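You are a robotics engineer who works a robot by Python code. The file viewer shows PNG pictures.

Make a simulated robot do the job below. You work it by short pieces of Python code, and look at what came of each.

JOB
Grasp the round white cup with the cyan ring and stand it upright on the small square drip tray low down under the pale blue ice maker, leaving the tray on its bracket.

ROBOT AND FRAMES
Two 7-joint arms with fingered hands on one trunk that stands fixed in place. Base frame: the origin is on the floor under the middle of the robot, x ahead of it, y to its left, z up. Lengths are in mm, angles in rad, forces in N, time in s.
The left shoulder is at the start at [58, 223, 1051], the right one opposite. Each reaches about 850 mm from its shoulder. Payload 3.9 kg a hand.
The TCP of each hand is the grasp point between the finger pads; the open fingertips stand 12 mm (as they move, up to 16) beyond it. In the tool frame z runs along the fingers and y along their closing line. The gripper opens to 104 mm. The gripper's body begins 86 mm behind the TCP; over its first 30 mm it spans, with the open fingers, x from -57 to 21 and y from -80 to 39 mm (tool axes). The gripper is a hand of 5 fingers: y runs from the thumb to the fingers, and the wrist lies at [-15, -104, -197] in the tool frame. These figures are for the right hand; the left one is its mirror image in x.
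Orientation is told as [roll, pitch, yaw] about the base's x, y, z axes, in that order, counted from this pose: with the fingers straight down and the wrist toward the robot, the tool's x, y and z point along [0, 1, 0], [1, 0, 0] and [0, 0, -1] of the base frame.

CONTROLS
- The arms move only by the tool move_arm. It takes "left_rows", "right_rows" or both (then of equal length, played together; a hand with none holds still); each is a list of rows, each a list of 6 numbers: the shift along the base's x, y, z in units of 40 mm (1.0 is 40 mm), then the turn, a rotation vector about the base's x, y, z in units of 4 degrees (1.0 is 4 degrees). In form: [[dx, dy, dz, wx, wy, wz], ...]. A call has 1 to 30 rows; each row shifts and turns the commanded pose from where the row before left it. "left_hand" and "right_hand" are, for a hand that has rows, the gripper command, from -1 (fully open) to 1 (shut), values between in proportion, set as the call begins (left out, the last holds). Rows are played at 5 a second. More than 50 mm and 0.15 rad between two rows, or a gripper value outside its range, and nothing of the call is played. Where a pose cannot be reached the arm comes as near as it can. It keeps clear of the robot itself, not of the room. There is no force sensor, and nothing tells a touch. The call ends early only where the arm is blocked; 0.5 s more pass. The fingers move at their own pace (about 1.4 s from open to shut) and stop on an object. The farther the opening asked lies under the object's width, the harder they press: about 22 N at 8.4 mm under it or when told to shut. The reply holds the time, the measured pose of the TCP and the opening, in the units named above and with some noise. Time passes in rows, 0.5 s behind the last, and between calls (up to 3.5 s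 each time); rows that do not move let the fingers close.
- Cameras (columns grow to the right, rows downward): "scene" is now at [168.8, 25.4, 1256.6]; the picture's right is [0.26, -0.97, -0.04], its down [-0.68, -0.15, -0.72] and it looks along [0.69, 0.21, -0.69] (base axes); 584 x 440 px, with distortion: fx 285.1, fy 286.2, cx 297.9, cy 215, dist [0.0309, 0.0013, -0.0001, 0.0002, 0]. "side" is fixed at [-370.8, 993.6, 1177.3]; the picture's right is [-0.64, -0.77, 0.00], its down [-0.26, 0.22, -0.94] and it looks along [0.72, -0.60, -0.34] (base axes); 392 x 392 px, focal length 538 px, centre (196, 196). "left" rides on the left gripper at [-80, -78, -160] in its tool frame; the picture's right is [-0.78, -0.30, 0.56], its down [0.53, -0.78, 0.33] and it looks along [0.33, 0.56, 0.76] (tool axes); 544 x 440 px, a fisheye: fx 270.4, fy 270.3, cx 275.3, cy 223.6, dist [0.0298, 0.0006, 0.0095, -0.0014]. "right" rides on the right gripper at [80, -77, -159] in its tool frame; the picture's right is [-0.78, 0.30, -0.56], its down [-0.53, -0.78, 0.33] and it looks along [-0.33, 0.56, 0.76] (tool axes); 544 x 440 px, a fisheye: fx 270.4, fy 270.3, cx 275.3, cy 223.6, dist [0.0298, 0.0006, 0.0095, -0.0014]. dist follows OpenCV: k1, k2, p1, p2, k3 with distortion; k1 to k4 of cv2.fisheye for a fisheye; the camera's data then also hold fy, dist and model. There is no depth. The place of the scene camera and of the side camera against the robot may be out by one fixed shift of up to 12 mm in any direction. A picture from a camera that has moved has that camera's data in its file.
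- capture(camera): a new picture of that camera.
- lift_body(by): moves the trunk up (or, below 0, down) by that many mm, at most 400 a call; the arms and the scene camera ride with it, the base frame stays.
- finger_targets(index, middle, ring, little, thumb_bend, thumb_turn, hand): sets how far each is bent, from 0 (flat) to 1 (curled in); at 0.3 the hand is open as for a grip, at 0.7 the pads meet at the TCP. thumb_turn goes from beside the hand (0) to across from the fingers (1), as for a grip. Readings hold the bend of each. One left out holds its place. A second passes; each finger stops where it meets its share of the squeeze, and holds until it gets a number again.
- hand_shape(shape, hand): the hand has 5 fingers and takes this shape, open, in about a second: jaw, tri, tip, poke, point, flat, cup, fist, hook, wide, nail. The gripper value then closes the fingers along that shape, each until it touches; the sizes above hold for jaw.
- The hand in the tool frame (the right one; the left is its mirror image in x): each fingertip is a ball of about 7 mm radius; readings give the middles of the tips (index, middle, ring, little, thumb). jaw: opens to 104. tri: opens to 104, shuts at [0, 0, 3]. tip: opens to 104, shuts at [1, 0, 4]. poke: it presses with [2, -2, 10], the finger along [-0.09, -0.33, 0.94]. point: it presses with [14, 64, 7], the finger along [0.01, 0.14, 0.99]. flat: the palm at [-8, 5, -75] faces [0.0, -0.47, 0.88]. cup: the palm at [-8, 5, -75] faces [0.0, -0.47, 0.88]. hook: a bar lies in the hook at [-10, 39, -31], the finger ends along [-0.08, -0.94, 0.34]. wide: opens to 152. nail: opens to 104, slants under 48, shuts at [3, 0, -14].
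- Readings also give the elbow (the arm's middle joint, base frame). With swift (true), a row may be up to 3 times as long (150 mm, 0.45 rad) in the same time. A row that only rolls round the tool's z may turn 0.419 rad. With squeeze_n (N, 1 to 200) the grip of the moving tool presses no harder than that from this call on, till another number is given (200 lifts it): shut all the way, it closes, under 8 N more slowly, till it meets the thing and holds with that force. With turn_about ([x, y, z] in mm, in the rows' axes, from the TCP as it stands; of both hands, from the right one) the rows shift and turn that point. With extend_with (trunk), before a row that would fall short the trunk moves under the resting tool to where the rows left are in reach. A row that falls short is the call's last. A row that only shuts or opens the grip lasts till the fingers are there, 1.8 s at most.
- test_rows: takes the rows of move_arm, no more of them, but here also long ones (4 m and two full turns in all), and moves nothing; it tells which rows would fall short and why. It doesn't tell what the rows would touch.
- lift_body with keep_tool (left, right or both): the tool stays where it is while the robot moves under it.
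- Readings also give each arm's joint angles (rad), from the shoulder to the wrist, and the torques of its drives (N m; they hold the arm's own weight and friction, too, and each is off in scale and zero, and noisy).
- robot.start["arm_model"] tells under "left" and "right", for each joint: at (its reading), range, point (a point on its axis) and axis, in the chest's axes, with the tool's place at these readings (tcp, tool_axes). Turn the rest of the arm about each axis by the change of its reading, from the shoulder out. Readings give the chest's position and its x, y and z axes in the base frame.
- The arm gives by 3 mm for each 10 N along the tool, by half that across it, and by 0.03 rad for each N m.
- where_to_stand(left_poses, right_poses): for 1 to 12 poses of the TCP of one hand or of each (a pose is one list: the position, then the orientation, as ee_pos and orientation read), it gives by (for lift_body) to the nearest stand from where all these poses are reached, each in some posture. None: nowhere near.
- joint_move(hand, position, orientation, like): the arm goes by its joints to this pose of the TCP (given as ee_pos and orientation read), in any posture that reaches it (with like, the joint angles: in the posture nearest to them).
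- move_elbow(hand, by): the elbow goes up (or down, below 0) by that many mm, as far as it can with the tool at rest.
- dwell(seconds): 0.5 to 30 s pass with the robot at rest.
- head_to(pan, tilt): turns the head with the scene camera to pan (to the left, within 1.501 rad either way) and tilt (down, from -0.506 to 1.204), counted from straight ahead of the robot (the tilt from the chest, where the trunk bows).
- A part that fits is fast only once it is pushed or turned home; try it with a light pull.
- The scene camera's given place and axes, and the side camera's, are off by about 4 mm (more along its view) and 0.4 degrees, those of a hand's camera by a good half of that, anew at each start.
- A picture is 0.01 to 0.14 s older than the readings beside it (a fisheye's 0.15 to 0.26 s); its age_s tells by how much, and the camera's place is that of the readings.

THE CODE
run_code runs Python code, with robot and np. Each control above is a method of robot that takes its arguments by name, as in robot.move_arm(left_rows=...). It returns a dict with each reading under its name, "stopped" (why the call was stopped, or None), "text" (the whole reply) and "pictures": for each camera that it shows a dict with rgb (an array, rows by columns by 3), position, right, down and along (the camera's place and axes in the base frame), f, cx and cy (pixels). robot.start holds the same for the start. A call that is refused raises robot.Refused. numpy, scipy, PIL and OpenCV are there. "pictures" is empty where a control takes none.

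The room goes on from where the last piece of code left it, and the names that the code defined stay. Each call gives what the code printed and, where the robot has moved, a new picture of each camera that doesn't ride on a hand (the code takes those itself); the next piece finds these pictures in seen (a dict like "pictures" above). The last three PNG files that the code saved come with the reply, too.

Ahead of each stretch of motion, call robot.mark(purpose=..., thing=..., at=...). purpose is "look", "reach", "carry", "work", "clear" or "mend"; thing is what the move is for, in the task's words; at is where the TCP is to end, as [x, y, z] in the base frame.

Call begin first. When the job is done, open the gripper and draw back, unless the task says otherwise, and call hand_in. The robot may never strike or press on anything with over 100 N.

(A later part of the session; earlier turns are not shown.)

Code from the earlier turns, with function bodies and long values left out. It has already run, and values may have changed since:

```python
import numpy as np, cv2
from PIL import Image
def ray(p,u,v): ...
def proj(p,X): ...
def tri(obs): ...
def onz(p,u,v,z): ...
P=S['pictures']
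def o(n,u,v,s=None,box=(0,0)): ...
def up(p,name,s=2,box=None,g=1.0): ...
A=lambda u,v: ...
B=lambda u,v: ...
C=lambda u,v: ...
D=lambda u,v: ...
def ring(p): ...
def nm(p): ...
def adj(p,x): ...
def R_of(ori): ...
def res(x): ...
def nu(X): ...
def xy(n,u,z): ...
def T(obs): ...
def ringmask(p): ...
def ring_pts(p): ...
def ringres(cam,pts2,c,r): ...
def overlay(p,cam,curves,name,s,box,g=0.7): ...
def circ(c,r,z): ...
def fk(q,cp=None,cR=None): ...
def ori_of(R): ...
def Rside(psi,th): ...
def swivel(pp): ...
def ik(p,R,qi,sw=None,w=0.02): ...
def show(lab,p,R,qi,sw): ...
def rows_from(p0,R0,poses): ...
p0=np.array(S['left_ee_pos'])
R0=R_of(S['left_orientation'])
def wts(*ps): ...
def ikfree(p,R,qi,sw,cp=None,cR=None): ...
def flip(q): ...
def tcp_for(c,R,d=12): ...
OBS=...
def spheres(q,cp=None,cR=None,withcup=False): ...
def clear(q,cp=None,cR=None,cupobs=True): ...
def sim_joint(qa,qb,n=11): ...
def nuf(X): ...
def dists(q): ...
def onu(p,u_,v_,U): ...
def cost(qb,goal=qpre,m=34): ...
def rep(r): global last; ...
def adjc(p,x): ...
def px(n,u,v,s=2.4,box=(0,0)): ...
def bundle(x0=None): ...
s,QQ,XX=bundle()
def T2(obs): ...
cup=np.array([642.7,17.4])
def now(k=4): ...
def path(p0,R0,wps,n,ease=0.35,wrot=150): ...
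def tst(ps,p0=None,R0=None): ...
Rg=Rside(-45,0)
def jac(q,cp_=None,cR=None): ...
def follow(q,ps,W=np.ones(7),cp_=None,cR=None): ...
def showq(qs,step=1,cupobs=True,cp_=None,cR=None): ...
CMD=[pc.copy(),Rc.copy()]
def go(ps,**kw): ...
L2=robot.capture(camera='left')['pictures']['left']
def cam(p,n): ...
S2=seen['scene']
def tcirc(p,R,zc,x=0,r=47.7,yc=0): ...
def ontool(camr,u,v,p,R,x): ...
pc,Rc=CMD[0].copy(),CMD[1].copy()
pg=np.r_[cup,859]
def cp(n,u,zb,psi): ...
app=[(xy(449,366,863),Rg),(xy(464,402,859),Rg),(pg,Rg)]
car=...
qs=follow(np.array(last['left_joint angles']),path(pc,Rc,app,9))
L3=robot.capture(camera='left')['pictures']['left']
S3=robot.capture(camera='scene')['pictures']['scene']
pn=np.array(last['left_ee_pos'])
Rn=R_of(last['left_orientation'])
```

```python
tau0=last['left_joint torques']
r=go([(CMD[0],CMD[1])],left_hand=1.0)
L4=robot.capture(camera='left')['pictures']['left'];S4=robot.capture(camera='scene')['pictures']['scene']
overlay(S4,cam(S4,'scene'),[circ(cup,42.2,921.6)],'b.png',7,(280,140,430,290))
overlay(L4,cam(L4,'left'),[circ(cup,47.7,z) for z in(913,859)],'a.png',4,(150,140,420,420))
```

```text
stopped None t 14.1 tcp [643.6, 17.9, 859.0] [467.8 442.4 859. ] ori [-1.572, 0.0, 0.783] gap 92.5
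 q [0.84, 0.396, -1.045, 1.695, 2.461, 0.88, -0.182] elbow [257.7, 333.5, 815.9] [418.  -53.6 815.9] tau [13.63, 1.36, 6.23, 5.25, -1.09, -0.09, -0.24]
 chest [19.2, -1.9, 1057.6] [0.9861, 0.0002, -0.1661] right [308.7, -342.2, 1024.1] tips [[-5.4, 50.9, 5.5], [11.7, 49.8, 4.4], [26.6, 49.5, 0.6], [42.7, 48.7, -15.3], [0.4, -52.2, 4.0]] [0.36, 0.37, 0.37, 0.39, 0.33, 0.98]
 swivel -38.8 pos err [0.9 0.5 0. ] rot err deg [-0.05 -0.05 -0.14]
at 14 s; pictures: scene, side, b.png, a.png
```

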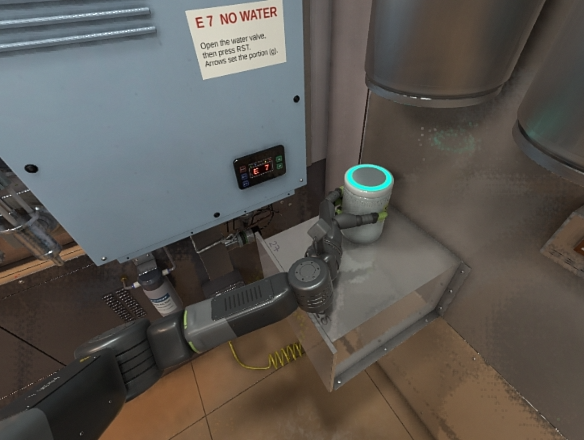

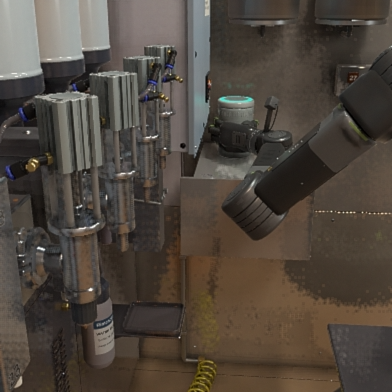

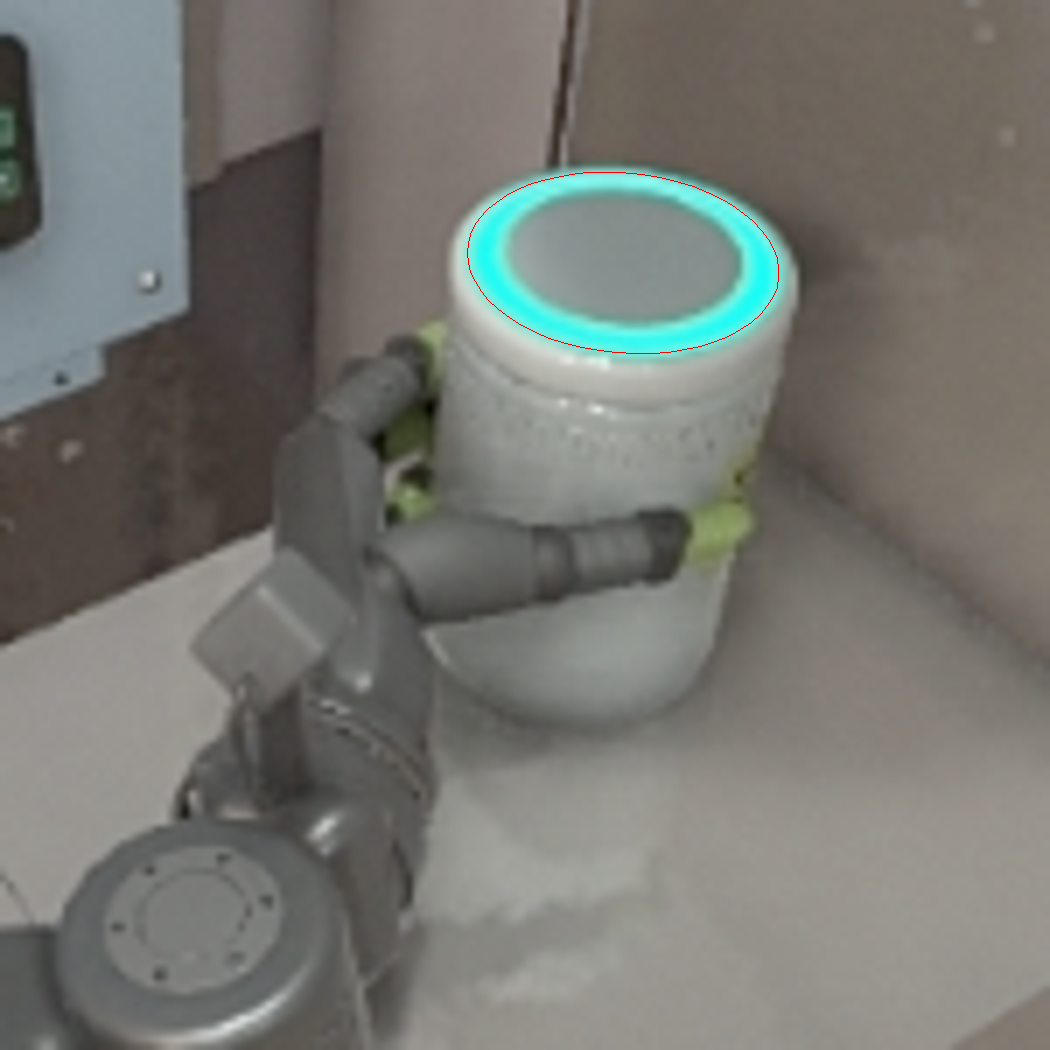

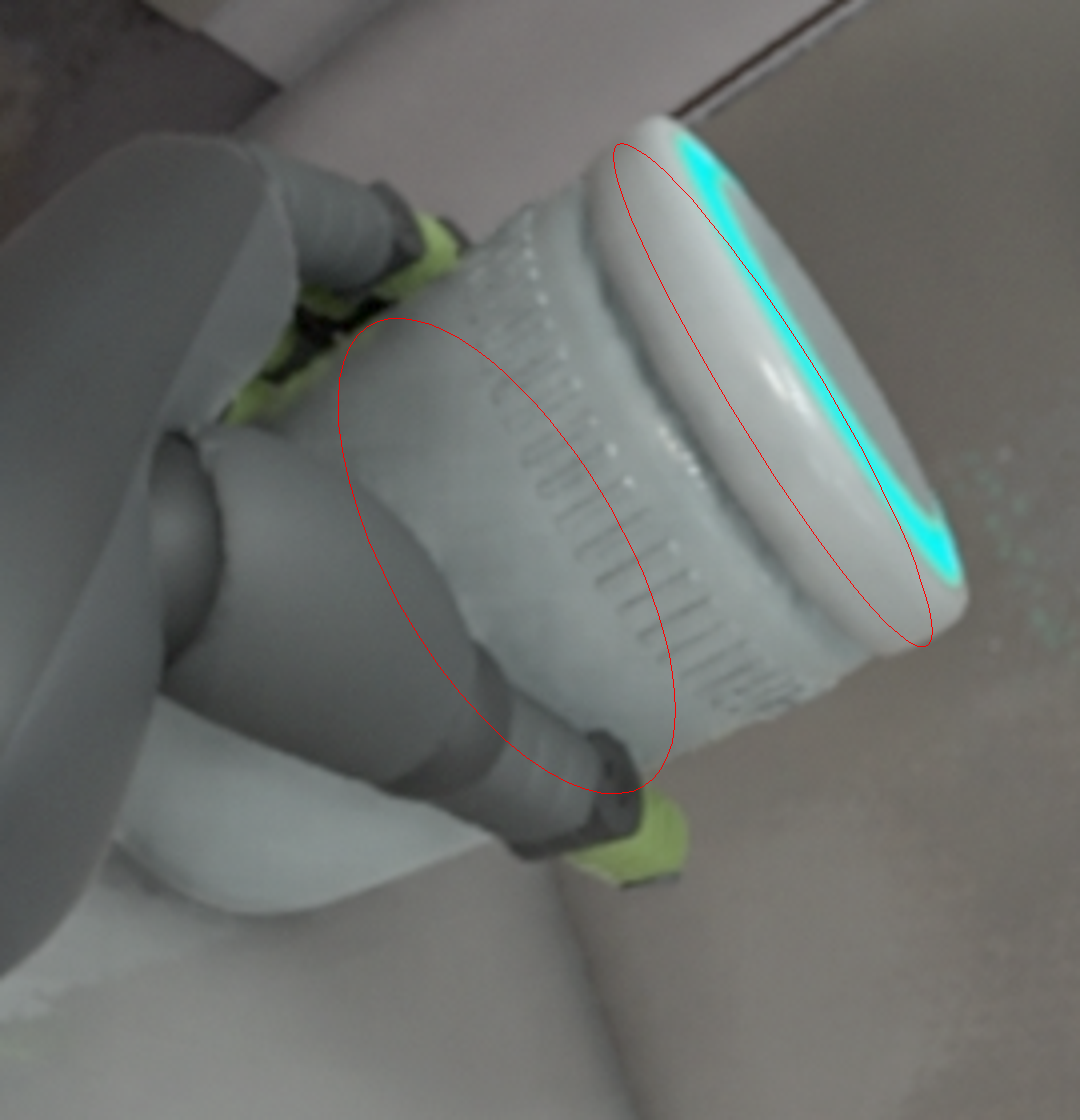

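```python
robot.mark(purpose='carry',thing='white cup with the cyan ring to the drip tray',at=[float(v) for v in xy(644,129,536)])
ps=path(CMD[0],CMD[1],[cp(466,441,784,-45),cp(461,426,793,-45),cp(452,395,794,-44.5)],8)
r=go(ps)
L5=robot.capture(camera='left')['pictures']['left'];S5=robot.capture(camera='scene')['pictures']['scene']
def inhand(L,S_,name='a.png'):
    pn=np.array(last['left_ee_pos']);Rn=R_of(last['left_orientation'])
    cv=[tcirc(pn,Rn,0,x) for x in(-54,0)]+[tcirc(pn,Rn,0,-62.6,42.2),tcirc(pn,Rn,0,86.5,36)]
    overlay(L,cam(L,'left'),cv,name,4,(150,140,420,420))
    a=ring_pts(L4);b=ring_pts(L);print('ring centroid shift px',(b.mean(0)-a.mean(0)).round(2))
    return cv
cv=inhand(L5,S5)
overlay(S5,cam(S5,'scene'),cv,'b.png',7,(270,130,420,280))
```

```text
stopped None t 16.2 tcp [600.4, 42.2, 880.7] [454.4 394.7 880.7] ori [-1.569, 0.003, 0.792] gap 91.4
 q [0.799, 0.511, -1.044, 1.927, 2.52, 0.991, -0.244] elbow [239.2, 367.3, 819.4] [428.9 -90.6 819.4] tau [13.92, 2.31, 7.67, 6.22, -1.75, -0.52, -0.07]
 chest [19.0, -0.8, 1057.7] [0.9858, 0.0002, -0.1677] right [308.9, -342.4, 1024.0] tips [[-5.5, 48.9, 5.3], [10.4, 49.1, 4.2], [27.8, 49.8, 0.9], [42.7, 48.0, -14.6], [1.0, -51.2, 4.1]] [0.37, 0.37, 0.38, 0.4, 0.33, 0.99]
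 swivel -36.7 pos err [1.5 1.9 0.2] rot err deg [-0.05  0.19 -0.12]
ring centroid shift px [-0.98  1.64]
at 16 s; pictures: scene, side, a.png, b.png
```

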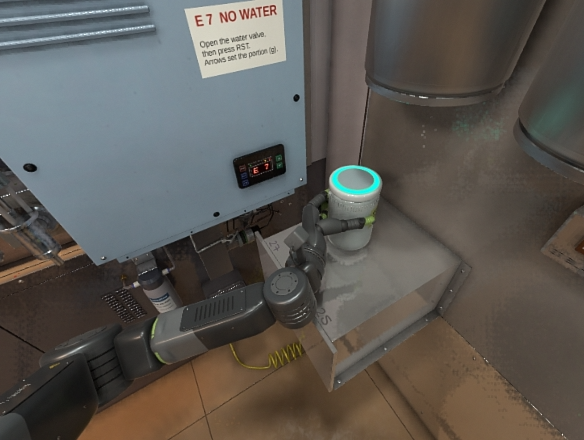

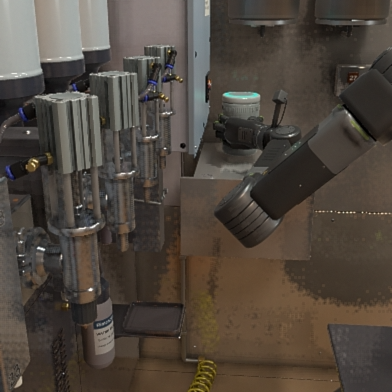

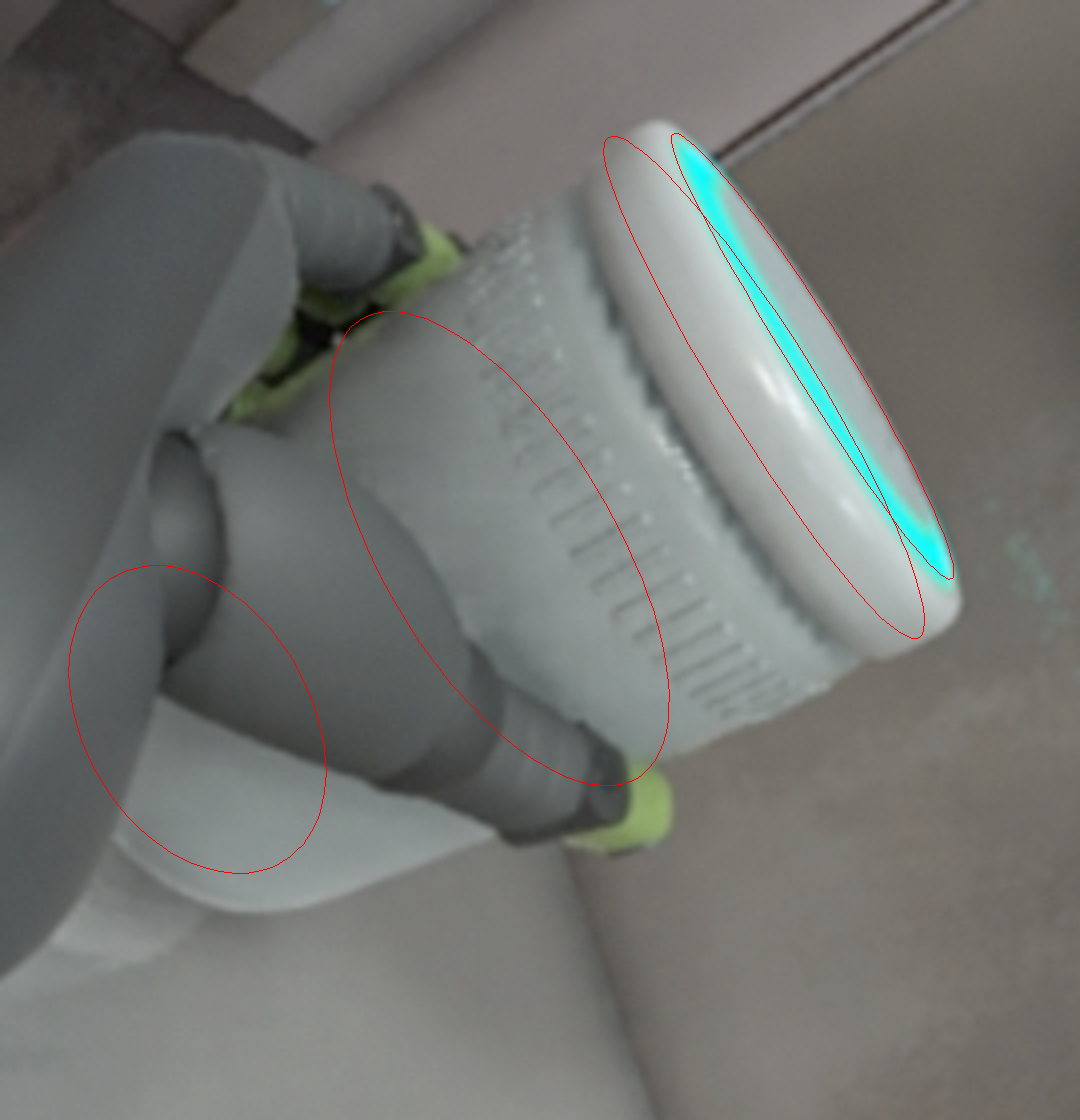

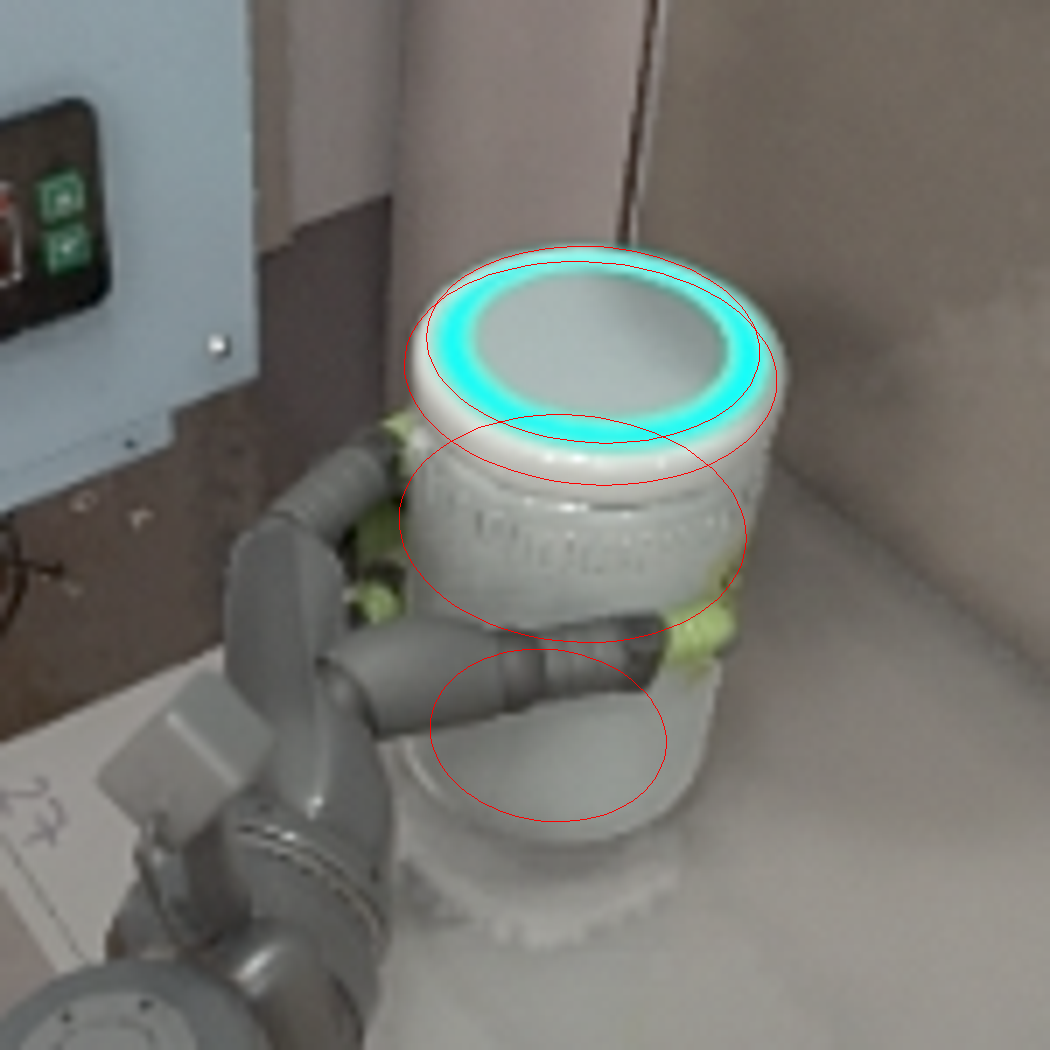

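```python
for k in('tab700','tab750','tab800'): OBS.pop(k,None)
for z in(677,700,725,750,775,800,850):
    _,u,v=o('side',985,972);N=nu(onz(QQ['side'],u,v,z));OBS['tab%d'%z]=([-20,N[0]],[-800,N[1]],[z-40,z])
OBS['ice']=([529,900],[-45,342],[888,1700])
HS=[]
for x,y,z in[(-6,52,4),(11,52,4),(28,52,0),(43,50,-15)]: HS+=[(x,y,z,10),(x,y-2,z-30,12),(x,y-16,z-65,14)]
HS+=[(0,-53,3,10),(0,-50,-25,12),(0,-35,-65,20),(15,-20,-105,38),(15,12,-85,34),(15,-62,-142,40),(15,-104,-197,55),(-80,-78,-160,28),(-50,-78,-160,25)]
HS=np.array(HS,float)
qn=np.array(last['left_joint angles'])
def mk(psis): 
    W=[(443,330,793),(442,240,793),(443,160,790),(450,135,720),(472,128,590),(520,128,490),(560,128,476),(644,129,472),(644,129,449)]
    return [cp(*w,ps_) for w,ps_ in zip(W,psis)]
for psis in([-43,-39,-33,-28,-20,-14,-12,-10,-10],[-42,-35,-26,-18,-8,-3,0,0,0]):
    car=mk(psis);tst(car,*CMD)
    showq(follow(qn,path(CMD[0],CMD[1],car,36,ease=0.1)),2,False)
```

```text
every row is in reach
[449. 379. 880.] [ 0.76  0.54 -1.05  1.98  2.5   1.01 -0.24] sw -37 elb [ 429. -104.  818.] [('ice', (20, 'hand')), ('shelf', (47, 'hand')), ('pumps', (71, 'elbow'))]
[444. 342. 880.] [ 0.7   0.62 -1.04  2.09  2.47  1.06 -0.23] sw -35 elb [ 429. -136.  819.] [('ice', (23, 'hand')), ('shelf', (50, 'hand')), ('pumps', (71, 'elbow'))]
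[442. 299. 880.] [ 0.62  0.72 -1.02  2.21  2.43  1.1  -0.2 ] sw -33 elb [ 429. -175.  825.] [('ice', (25, 'hand')), ('shelf', (50, 'hand')), ('pumps', (68, 'elbow'))]
[442. 257. 880.] [ 0.53  0.83 -1.01  2.32  2.37  1.15 -0.15] sw -29 elb [ 427. -213.  837.] [('ice', (25, 'hand')), ('shelf', (54, 'hand')), ('pumps', (65, 'elbow'))]
[442. 211. 879.] [ 0.42  0.94 -0.99  2.41  2.3   1.2  -0.09] sw -24 elb [ 424. -252.  855.] [('ice', (25, 'hand')), ('pumps', (62, 'elbow')), ('shelf', (63, 'hand'))]
[442. 168. 877.] [ 0.31  1.04 -0.99  2.49  2.21  1.28 -0.01] sw -18 elb [ 420. -285.  877.] [('ice', (26, 'hand')), ('pumps', (63, 'elbow')), ('shelf', (92, 'hand'))]
[446. 147. 858.] [ 0.24  1.06 -1.    2.46  2.11  1.32  0.07] sw -15 elb [ 412. -296.  880.] [('ice', (30, 'hand')), ('pumps', (70, 'elbow')), ('tab775', (88, 'elbow'))]
[450. 135. 808.] [ 0.18  1.02 -1.04  2.32  1.99  1.34  0.18] sw -15 elb [ 398. -298.  865.] [('ice', (69, 'hand')), ('tab775', (69, 'elbow')), ('shelf', (71, 'hand'))]
[456. 131. 767.] [ 0.16  0.95 -1.06  2.18  1.93  1.36  0.27] sw -18 elb [ 386. -292.  847.] [('tab775', (53, 'elbow')), ('tab750', (60, 'elbow')), ('shelf', (64, 'hand'))]
[462. 130. 724.] [ 0.15  0.87 -1.08  2.02  1.88  1.37  0.35] sw -21 elb [ 372. -281.  827.] [('tab750', (41, 'elbow')), ('tab775', (42, 'elbow')), ('tab725', (46, 'fore'))]
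[470. 128. 683.] [ 0.16  0.79 -1.09  1.86  1.84  1.37  0.43] sw -23 elb [ 360. -267.  809.] [('tab750', (27, 'elbow')), ('tab725', (33, 'fore')), ('tab700', (36, 'fore'))]
[483. 127. 640.] [ 0.18  0.71 -1.09  1.67  1.82  1.37  0.53] sw -24 elb [ 348. -249.  792.] [('tab700', (21, 'fore')), ('tab725', (22, 'elbow')), ('tab677', (23, 'fore'))]
[502. 128. 598.] [ 0.21  0.62 -1.09  1.45  1.8   1.35  0.65] sw -24 elb [ 339. -225.  776.] [('tab677', (17, 'fore')), ('tab725', (19, 'elbow')), ('tab700', (20, 'fore'))]
[528. 128. 572.] [ 0.26  0.56 -1.08  1.28  1.8   1.32  0.74] sw -22 elb [ 337. -204.  767.] [('tab677', (18, 'fore')), ('tab700', (23, 'elbow')), ('tab725', (30, 'elbow'))]
[572. 128. 562.] [ 0.33  0.54 -1.06  1.14  1.82  1.26  0.81] sw -18 elb [ 347. -185.  767.] [('tab677', (36, 'fore')), ('tab700', (36, 'elbow')), ('tray', (48, 'hand'))]
[626. 129. 560.] [ 0.41  0.53 -1.05  0.99  1.84  1.17  0.88] sw -14 elb [ 362. -165.  772.] [('tray', (46, 'hand')), ('shelf', (55, 'hand')), ('tab700', (59, 'elbow'))]
[644. 129. 555.] [ 0.45  0.5  -1.05  0.89  1.82  1.14  0.94] sw -13 elb [ 366. -152.  772.] [('tray', (41, 'hand')), ('shelf', (56, 'hand')), ('filter', (58, 'hand'))]
[644. 129. 536.] [ 0.48  0.43 -1.08  0.73  1.78  1.14  1.04] sw -12 elb [ 358. -129.  765.] [('tray', (22, 'hand')), ('filter', (58, 'hand')), ('shelf', (62, 'hand'))]
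every row is in reach
[449. 378. 880.] [ 0.76  0.54 -1.05  1.98  2.49  1.02 -0.24] sw -37 elb [ 428. -103.  818.] [('ice', (20, 'hand')), ('shelf', (47, 'hand')), ('pumps', (72, 'elbow'))]
[444. 342. 880.] [ 0.7   0.61 -1.04  2.09  2.46  1.07 -0.23] sw -36 elb [ 428. -134.  817.] [('ice', (23, 'hand')), ('shelf', (50, 'hand')), ('pumps', (73, 'elbow'))]
[442. 299. 880.] [ 0.61  0.7  -1.03  2.21  2.41  1.14 -0.21] sw -34 elb [ 425. -169.  820.] [('ice', (25, 'hand')), ('shelf', (50, 'hand')), ('pumps', (74, 'elbow'))]
[442. 257. 880.] [ 0.53  0.78 -1.01  2.31  2.35  1.22 -0.19] sw -33 elb [ 421. -202.  826.] [('ice', (25, 'hand')), ('shelf', (54, 'hand')), ('pumps', (75, 'elbow'))]
[442. 212. 879.] [ 0.43  0.86 -1.01  2.41  2.27  1.31 -0.15] sw -30 elb [ 415. -235.  835.] [('ice', (26, 'hand')), ('shelf', (65, 'hand')), ('pumps', (76, 'elbow'))]
[442. 168. 877.] [ 0.32  0.93 -1.01  2.48  2.18  1.41 -0.11] sw -28 elb [ 408. -264.  846.] [('ice', (27, 'hand')), ('pumps', (80, 'elbow')), ('tab750', (81, 'elbow'))]
[445. 148. 859.] [ 0.26  0.92 -1.02  2.45  2.09  1.48 -0.06] sw -29 elb [ 397. -273.  842.] [('ice', (31, 'hand')), ('tab775', (68, 'elbow')), ('tab750', (69, 'elbow'))]
[449. 136. 811.] [ 0.2   0.87 -1.05  2.31  1.99  1.52  0.05] sw -33 elb [ 380. -274.  828.] [('tab750', (48, 'elbow')), ('tab775', (51, 'elbow')), ('tab725', (63, 'elbow'))]
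[455. 131. 769.] [ 0.17  0.81 -1.07  2.17  1.94  1.54  0.13] sw -36 elb [ 366. -266.  813.] [('tab750', (33, 'elbow')), ('tab725', (44, 'elbow')), ('tab775', (44, 'elbow'))]
[462. 130. 727.] [ 0.17  0.73 -1.07  2.    1.9   1.56  0.22] sw -39 elb [ 352. -255.  797.] [('tab750', (24, 'elbow')), ('tab725', (25, 'elbow')), ('tab700', (36, 'fore'))]
[470. 128. 685.] [ 0.17  0.66 -1.07  1.83  1.89  1.56  0.32] sw -41 elb [ 339. -240.  783.] [('tab725', (14, 'elbow')), ('tab700', (25, 'fore')), ('tab750', (26, 'elbow'))]
[482. 127. 642.] [ 0.19  0.59 -1.07  1.64  1.88  1.54  0.43] sw -40 elb [ 330. -224.  771.] [('tab725', (14, 'elbow')), ('tab700', (17, 'elbow')), ('tab677', (18, 'fore'))]
[501. 128. 599.] [ 0.23  0.52 -1.07  1.42  1.88  1.51  0.56] sw -38 elb [ 322. -200.  760.] [('tab700', (14, 'elbow')), ('tab677', (16, 'fore')), ('tab725', (26, 'elbow'))]
[527. 128. 572.] [ 0.28  0.46 -1.05  1.24  1.89  1.47  0.65] sw -36 elb [ 321. -177.  753.] [('tab677', (24, 'elbow')), ('tab700', (24, 'elbow')), ('tab725', (45, 'elbow'))]
[570. 128. 562.] [ 0.34  0.43 -1.03  1.1   1.93  1.4   0.71] sw -31 elb [ 330. -157.  754.] [('tab677', (36, 'elbow')), ('tab700', (42, 'elbow')), ('tray', (48, 'hand'))]
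[625. 129. 560.] [ 0.43  0.44 -1.01  0.96  1.94  1.29  0.78] sw -24 elb [ 350. -140.  761.] [('tray', (46, 'hand')), ('shelf', (48, 'hand')), ('tab677', (58, 'elbow'))]
[644. 129. 556.] [ 0.47  0.42 -1.02  0.86  1.94  1.25  0.83] sw -23 elb [ 354. -128.  763.] [('tray', (41, 'hand')), ('shelf', (51, 'hand')), ('filter', (64, 'hand'))]
[644. 129. 536.] [ 0.5   0.35 -1.04  0.68  1.9   1.23  0.93] sw -22 elb [ 346. -104.  759.] [('tray', (22, 'hand')), ('shelf', (58, 'hand')), ('filter', (64, 'hand'))]
at 16 s; pictures: scene, side
```

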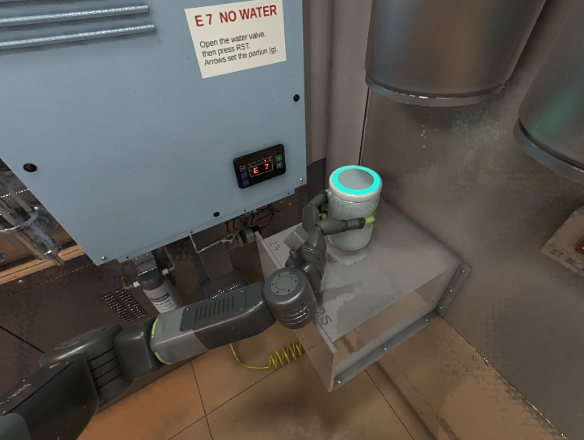

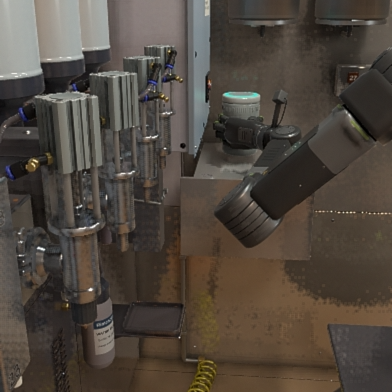

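```python
def mk(W): return [cp(*w) for w in W]
W=[(444,330,793,-44),(444,240,793,-42),(446,168,791,-40),(456,140,745,-39),(495,132,680,-37),(525,129,590,-34),(538,128,510,-30),(560,128,480,-28)]
car=mk(W);rest=mk([(644,129,472,-25),(644,129,449,-25)]);tst(car+rest,*CMD)
ps=path(CMD[0],CMD[1],car,26,ease=0.2)
showq(follow(qn,ps+rest),1,False)
def cupclear(p):
    N=nu(p);out={}
    for k in('ice','shelf','chute','motor','tray','filter'):
        b=np.array(OBS[k]);dh=np.linalg.norm(np.maximum(0,np.maximum(b[:2,0]-N[:2],N[:2]-b[:2,1])))-48
        dz=max(b[2,0]-(N[2]+63),(N[2]-87)-b[2,1]);out[k]=round(np.hypot(max(dh,0),max(dz,0)))
    return min(out.items(),key=lambda kv:kv[1])
print([cupclear(p) for p,R in ps+rest])
```

```text
every row is in reach
[451. 389. 880.] [ 0.78  0.52 -1.05  1.94  2.5   1.   -0.24] sw -37 elb [429. -95. 819.] [('ice', (23, 'hand')), ('shelf', (43, 'hand')), ('pumps', (71, 'elbow'))]
[449. 378. 880.] [ 0.76  0.54 -1.05  1.98  2.5   1.01 -0.24] sw -36 elb [ 429. -104.  819.] [('ice', (20, 'hand')), ('shelf', (47, 'hand')), ('pumps', (71, 'elbow'))]
[447. 364. 880.] [ 0.74  0.58 -1.04  2.02  2.49  1.02 -0.23] sw -36 elb [ 430. -118.  819.] [('ice', (20, 'hand')), ('shelf', (50, 'hand')), ('pumps', (70, 'elbow'))]
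[445. 345. 880.] [ 0.71  0.63 -1.04  2.08  2.48  1.04 -0.22] sw -35 elb [ 431. -136.  821.] [('ice', (22, 'hand')), ('shelf', (50, 'hand')), ('pumps', (68, 'elbow'))]
[444. 321. 880.] [ 0.66  0.69 -1.03  2.15  2.46  1.05 -0.21] sw -33 elb [ 432. -158.  825.] [('ice', (23, 'hand')), ('shelf', (50, 'hand')), ('pumps', (66, 'elbow'))]
[443. 295. 880.] [ 0.61  0.76 -1.02  2.22  2.44  1.06 -0.18] sw -31 elb [ 432. -184.  831.] [('ice', (24, 'hand')), ('shelf', (51, 'hand')), ('pumps', (62, 'elbow'))]
[443. 268. 880.] [ 0.56  0.83 -1.01  2.29  2.41  1.08 -0.14] sw -28 elb [ 432. -210.  841.] [('ice', (24, 'hand')), ('shelf', (52, 'hand')), ('pumps', (59, 'elbow'))]
[444. 242. 880.] [ 0.5   0.91 -0.99  2.34  2.37  1.09 -0.1 ] sw -24 elb [ 432. -235.  853.] [('ice', (23, 'hand')), ('shelf', (54, 'hand')), ('pumps', (55, 'elbow'))]
[444. 213. 879.] [ 0.43  1.   -0.98  2.4   2.32  1.1  -0.03] sw -19 elb [ 430. -262.  870.] [('ice', (23, 'hand')), ('pumps', (53, 'elbow')), ('shelf', (60, 'hand'))]
[444. 185. 878.] [ 0.36  1.09 -0.97  2.45  2.26  1.12  0.05] sw -13 elb [ 429. -286.  892.] [('ice', (23, 'hand')), ('pumps', (53, 'elbow')), ('shelf', (77, 'hand'))]
[447. 164. 876.] [ 0.3   1.17 -0.96  2.47  2.21  1.14  0.13] sw -6 elb [ 429. -303.  911.] [('ice', (20, 'hand')), ('pumps', (53, 'elbow')), ('shelf', (90, 'hand'))]
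[451. 149. 855.] [ 0.24  1.2  -0.98  2.42  2.11  1.14  0.23] sw -1 elb [ 425. -313.  918.] [('ice', (28, 'hand')), ('pumps', (57, 'elbow')), ('shelf', (88, 'hand'))]
[457. 139. 828.] [ 0.2   1.2  -1.    2.34  2.02  1.13  0.33] sw 3 elb [ 421. -317.  917.] [('ice', (47, 'hand')), ('pumps', (61, 'elbow')), ('shelf', (86, 'hand'))]
[470. 134. 806.] [ 0.19  1.18 -1.    2.26  1.97  1.11  0.41] sw 6 elb [ 419. -316.  913.] [('pumps', (63, 'elbow')), ('ice', (65, 'hand')), ('shelf', (79, 'hand'))]
[486. 133. 783.] [ 0.2   1.16 -1.01  2.17  1.94  1.09  0.47] sw 6 elb [ 417. -313.  905.] [('motor', (63, 'hand')), ('pumps', (65, 'elbow')), ('chute', (68, 'hand'))]
[498. 132. 760.] [ 0.2   1.12 -1.01  2.07  1.9   1.07  0.53] sw 6 elb [ 413. -308.  894.] [('motor', (52, 'hand')), ('chute', (56, 'hand')), ('pumps', (69, 'elbow'))]
[508. 130. 735.] [ 0.2   1.07 -1.02  1.97  1.85  1.06  0.59] sw 6 elb [ 409. -302.  881.] [('motor', (45, 'hand')), ('chute', (46, 'hand')), ('pumps', (73, 'elbow'))]
[516. 130. 710.] [ 0.21  1.02 -1.03  1.87  1.81  1.06  0.65] sw 6 elb [ 403. -295.  868.] [('chute', (38, 'hand')), ('motor', (40, 'hand')), ('shelf', (74, 'hand'))]
[523. 129. 684.] [ 0.22  0.97 -1.04  1.77  1.76  1.06  0.7 ] sw 5 elb [ 397. -286.  853.] [('chute', (31, 'hand')), ('motor', (36, 'hand')), ('tab775', (66, 'elbow'))]
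[528. 129. 658.] [ 0.23  0.91 -1.06  1.66  1.72  1.06  0.76] sw 4 elb [ 390. -275.  838.] [('chute', (26, 'hand')), ('motor', (41, 'hand')), ('tab725', (60, 'fore'))]
[531. 128. 631.] [ 0.24  0.84 -1.07  1.54  1.68  1.08  0.81] sw 2 elb [ 382. -263.  822.] [('chute', (23, 'hand')), ('tab725', (50, 'fore')), ('tab750', (50, 'elbow'))]
[535. 128. 608.] [ 0.25  0.78 -1.08  1.44  1.65  1.09  0.86] sw 1 elb [ 374. -250.  809.] [('chute', (27, 'hand')), ('tab677', (45, 'fore')), ('tab700', (45, 'fore'))]
[540. 128. 591.] [ 0.26  0.74 -1.09  1.34  1.63  1.1   0.9 ] sw 0 elb [ 369. -239.  800.] [('chute', (37, 'hand')), ('tab700', (39, 'fore')), ('tab677', (42, 'fore'))]
[548. 128. 579.] [ 0.28  0.7  -1.09  1.27  1.62  1.1   0.94] sw -1 elb [ 367. -229.  794.] [('tab700', (39, 'fore')), ('tab725', (41, 'elbow')), ('tab677', (43, 'fore'))]
[556. 128. 571.] [ 0.3   0.68 -1.1   1.21  1.61  1.09  0.98] sw -1 elb [ 366. -221.  790.] [('tab700', (40, 'fore')), ('tab725', (42, 'elbow')), ('tab677', (44, 'fore'))]
[560. 128. 566.] [ 0.31  0.67 -1.1   1.17  1.6   1.09  1.  ] sw -1 elb [ 365. -217.  787.] [('tab700', (42, 'fore')), ('tab677', (43, 'fore')), ('tab725', (43, 'elbow'))]
[644. 129. 558.] [ 0.46  0.6  -1.1   0.87  1.57  1.    1.19] sw 1 elb [ 383. -174.  787.] [('tray', (44, 'hand')), ('filter', (45, 'hand')), ('chute', (61, 'hand'))]
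[644. 129. 536.] [ 0.49  0.51 -1.14  0.67  1.51  1.03  1.31] sw 1 elb [ 374. -146.  776.] [('tray', (22, 'hand')), ('filter', (45, 'hand')), ('shelf', (73, 'hand'))]
[('shelf', 20), ('shelf', 20), ('shelf', 20), ('shelf', 20), ('shelf', 20), ('shelf', 20), ('shelf', 20), ('shelf', 20), ('shelf', 19), ('shelf', 18), ('shelf', 21), ('shelf', 29), ('ice', 24), ('ice', 22), ('ice', 42), ('shelf', 46), ('shelf', 48), ('motor', 44), ('motor', 38), ('motor', 33), ('motor', 30), ('chute', 33), ('chute', 28), ('chute', 20), ('chute', 13), ('chute', 11), ('tray', 12), ('tray', 0)]
at 16 s; pictures: scene, side
```

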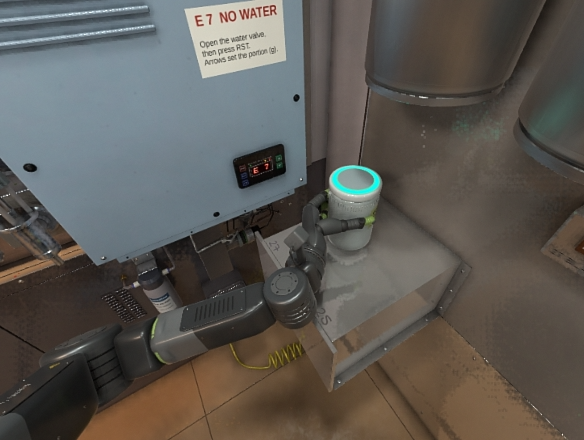

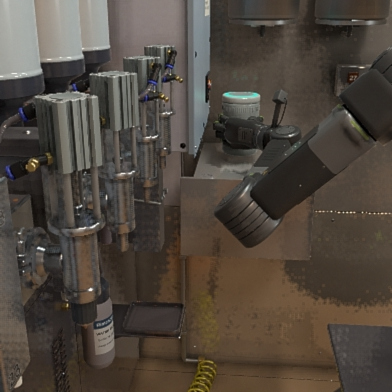

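```python
def rect(n0,n1,u0,u1,z): 
    c_=[(n0,u0),(n1,u0),(n1,u1),(n0,u1),(n0,u0)]
    return np.vstack([np.linspace(xy(*a,z),xy(*b,z),8) for a,b in zip(c_[:-1],c_[1:])])
def trayviews(cv,name='a.png'):
    ims=[overlay(P['scene'],QQ['scene'],cv,'t.png',9,(200,270,272,342),0.55),overlay(P['side'],QQ['side'],cv,'t.png',9,(116,282,188,354),0.55),overlay(P['left'],QQ['left'],cv,'t.png',9,(312,225,384,297),0.55),overlay(L2,cam(L2,'left'),cv,'t.png',6,(0,175,108,283),0.55)]
    Image.fromarray(np.vstack([np.hstack(ims[:2]),np.hstack(ims[2:])])).save(name)
trayviews([],'b.png')
trayviews([rect(579,710,72,186,458)],'a.png')
```

```text
at 16 s; pictures: b.png, t.png, a.png
```

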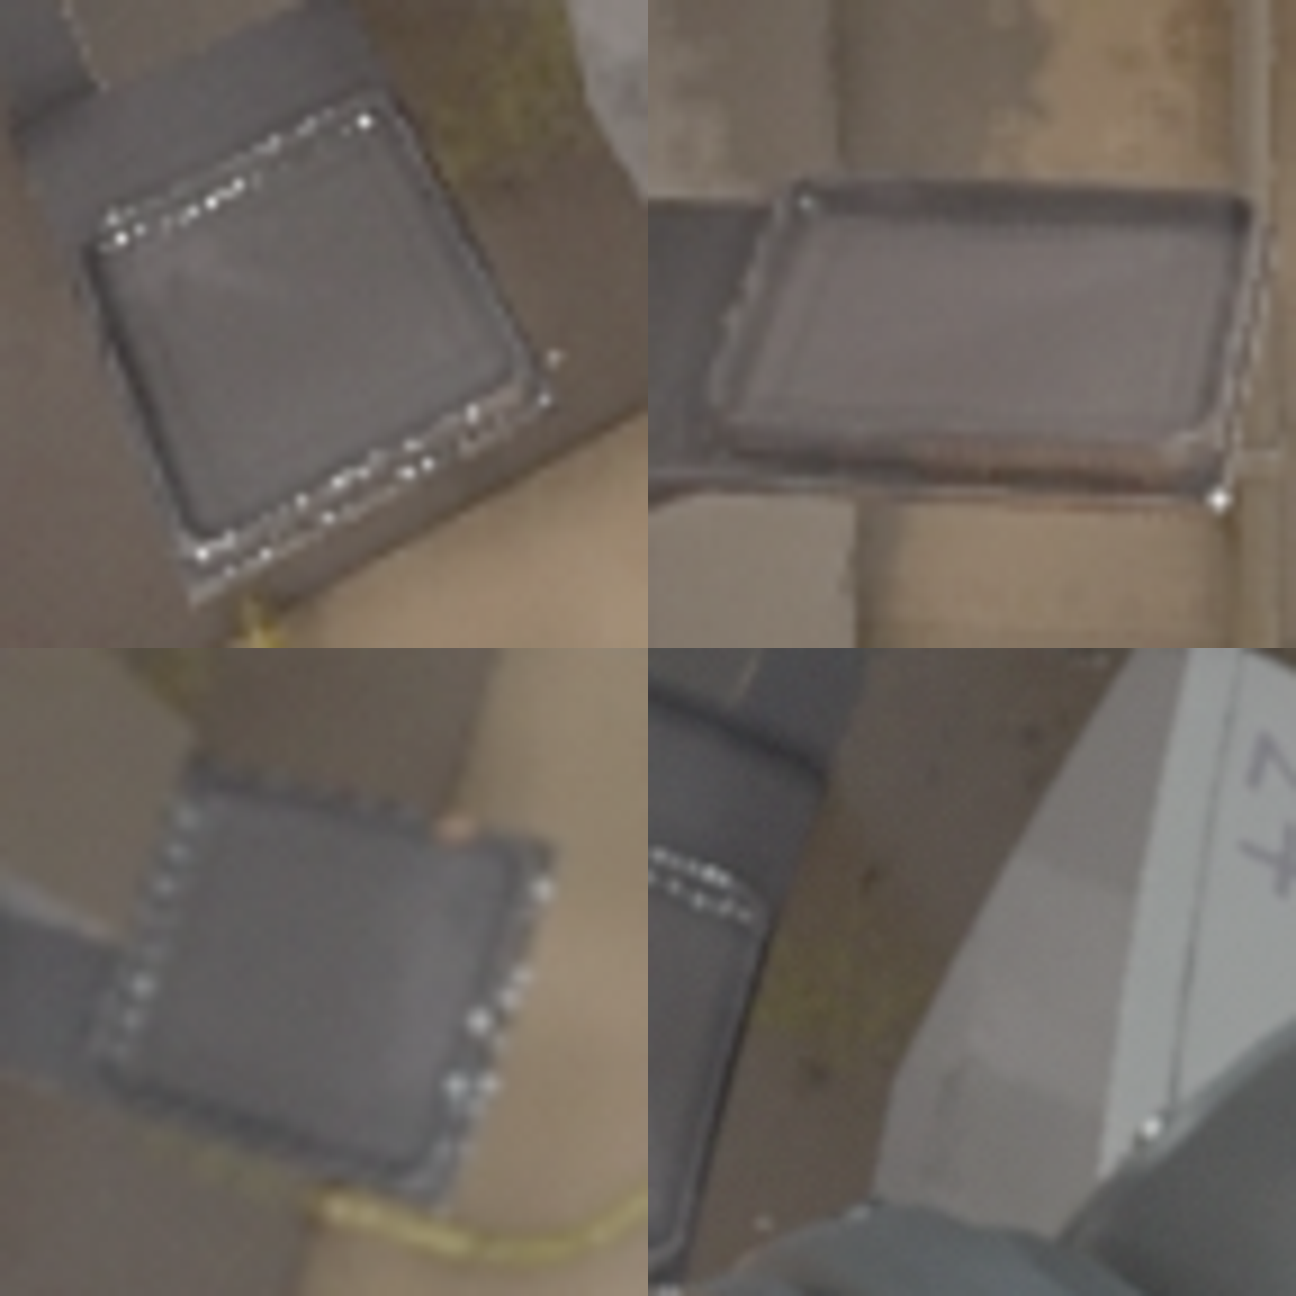

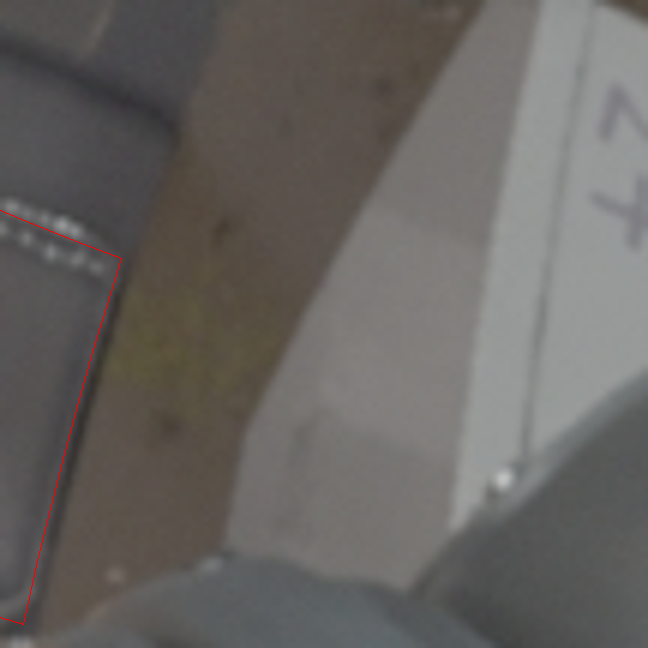

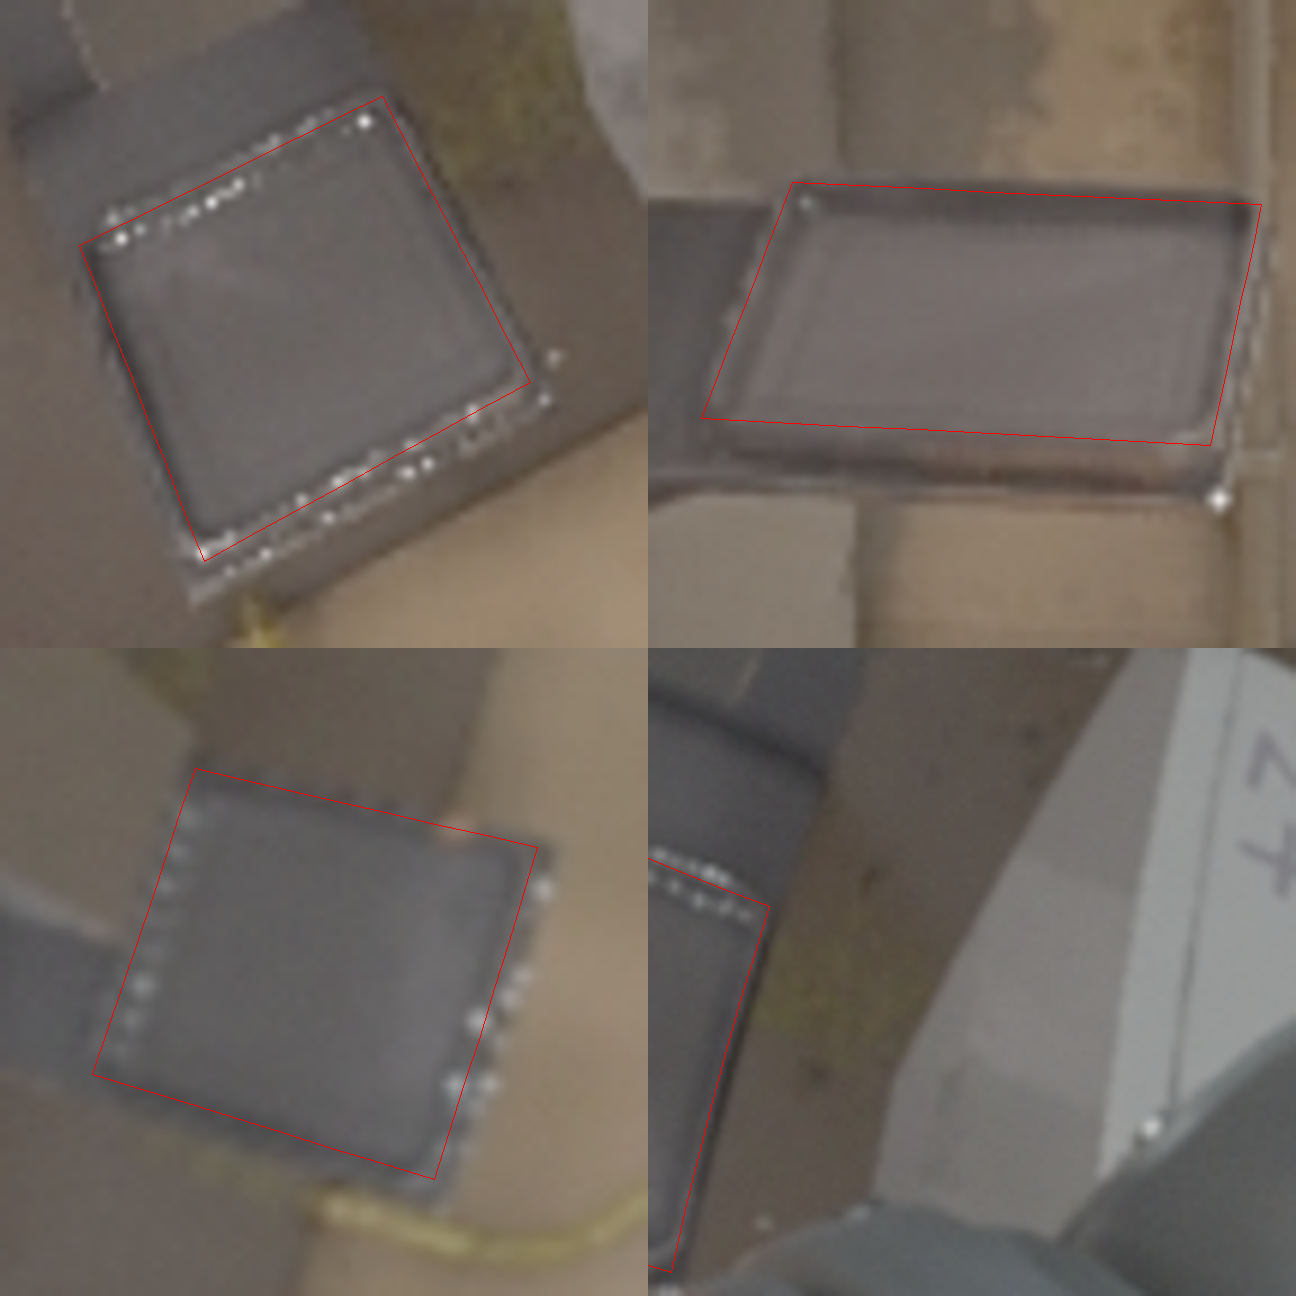

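```python
W=[(444,330,794,-44),(444,240,794,-42),(445,163,793,-40),(453,137,745,-39),(492,131,675,-37),(522,129,590,-34),(532,129,520,-31),(540,129,478,-29)]
car=mk(W)
ps=path(CMD[0],CMD[1],car,28,ease=0.2)
tst(ps,*CMD);print(min(cupclear(p)[1] for p,R in ps))
qp=follow(qn,ps);showq(qp[-1:],1,False)
r=go(ps)
L6=robot.capture(camera='left')['pictures']['left'];S6=robot.capture(camera='scene')['pictures']['scene'];D6=robot.capture(camera='side')['pictures']['side']
cv=inhand(L6,S6,'t.png')+[rect(580,712,70,188,459)]
overlay(L6,cam(L6,'left'),cv,'a.png',2.4,(0,0,544,440),0.6)
overlay(S6,cam(S6,'scene'),cv,'b.png',7,(160,220,320,380),0.55)
overlay(D6,cam(D6,'side'),cv,'c.png',7,(100,210,260,360),0.55)
```

```text
every row is in reach
18
[540. 129. 564.] [ 0.28  0.66 -1.11  1.2   1.59  1.12  0.98] sw -1 elb [ 360. -220.  786.] [('tab700', (34, 'fore')), ('tab677', (36, 'fore')), ('tab725', (37, 'elbow'))]
stopped None t 22.2 tcp [473.4, 290.6, 565.6] [540.2 129.3 565.6] ori [-1.575, 0.001, 1.058] gap 90.5
 q [0.274, 0.665, -1.086, 1.208, 1.574, 1.101, 0.984] elbow [95.9, 410.3, 782.4] [ 357.9 -222.3  782.4] tau [6.87, 8.74, 5.08, 4.4, -1.03, 1.56, -0.19]
 chest [18.2, -0.8, 1056.7] [0.9862, 0.0001, -0.1658] right [308.4, -341.3, 1024.9] tips [[-4.9, 48.2, 4.8], [10.5, 48.4, 4.0], [28.0, 47.9, 0.8], [42.5, 45.5, -14.3], [0.1, -51.0, 3.4]] [0.37, 0.38, 0.39, 0.42, 0.33, 0.99]
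 swivel -2.1 pos err [ 0.3 -0.   1.1] rot err deg [-0.17 -0.18 -0.38]
ring centroid shift px [-1.25  0.7 ]
at 22 s; pictures: scene, side, a.png, b.png, c.png
```

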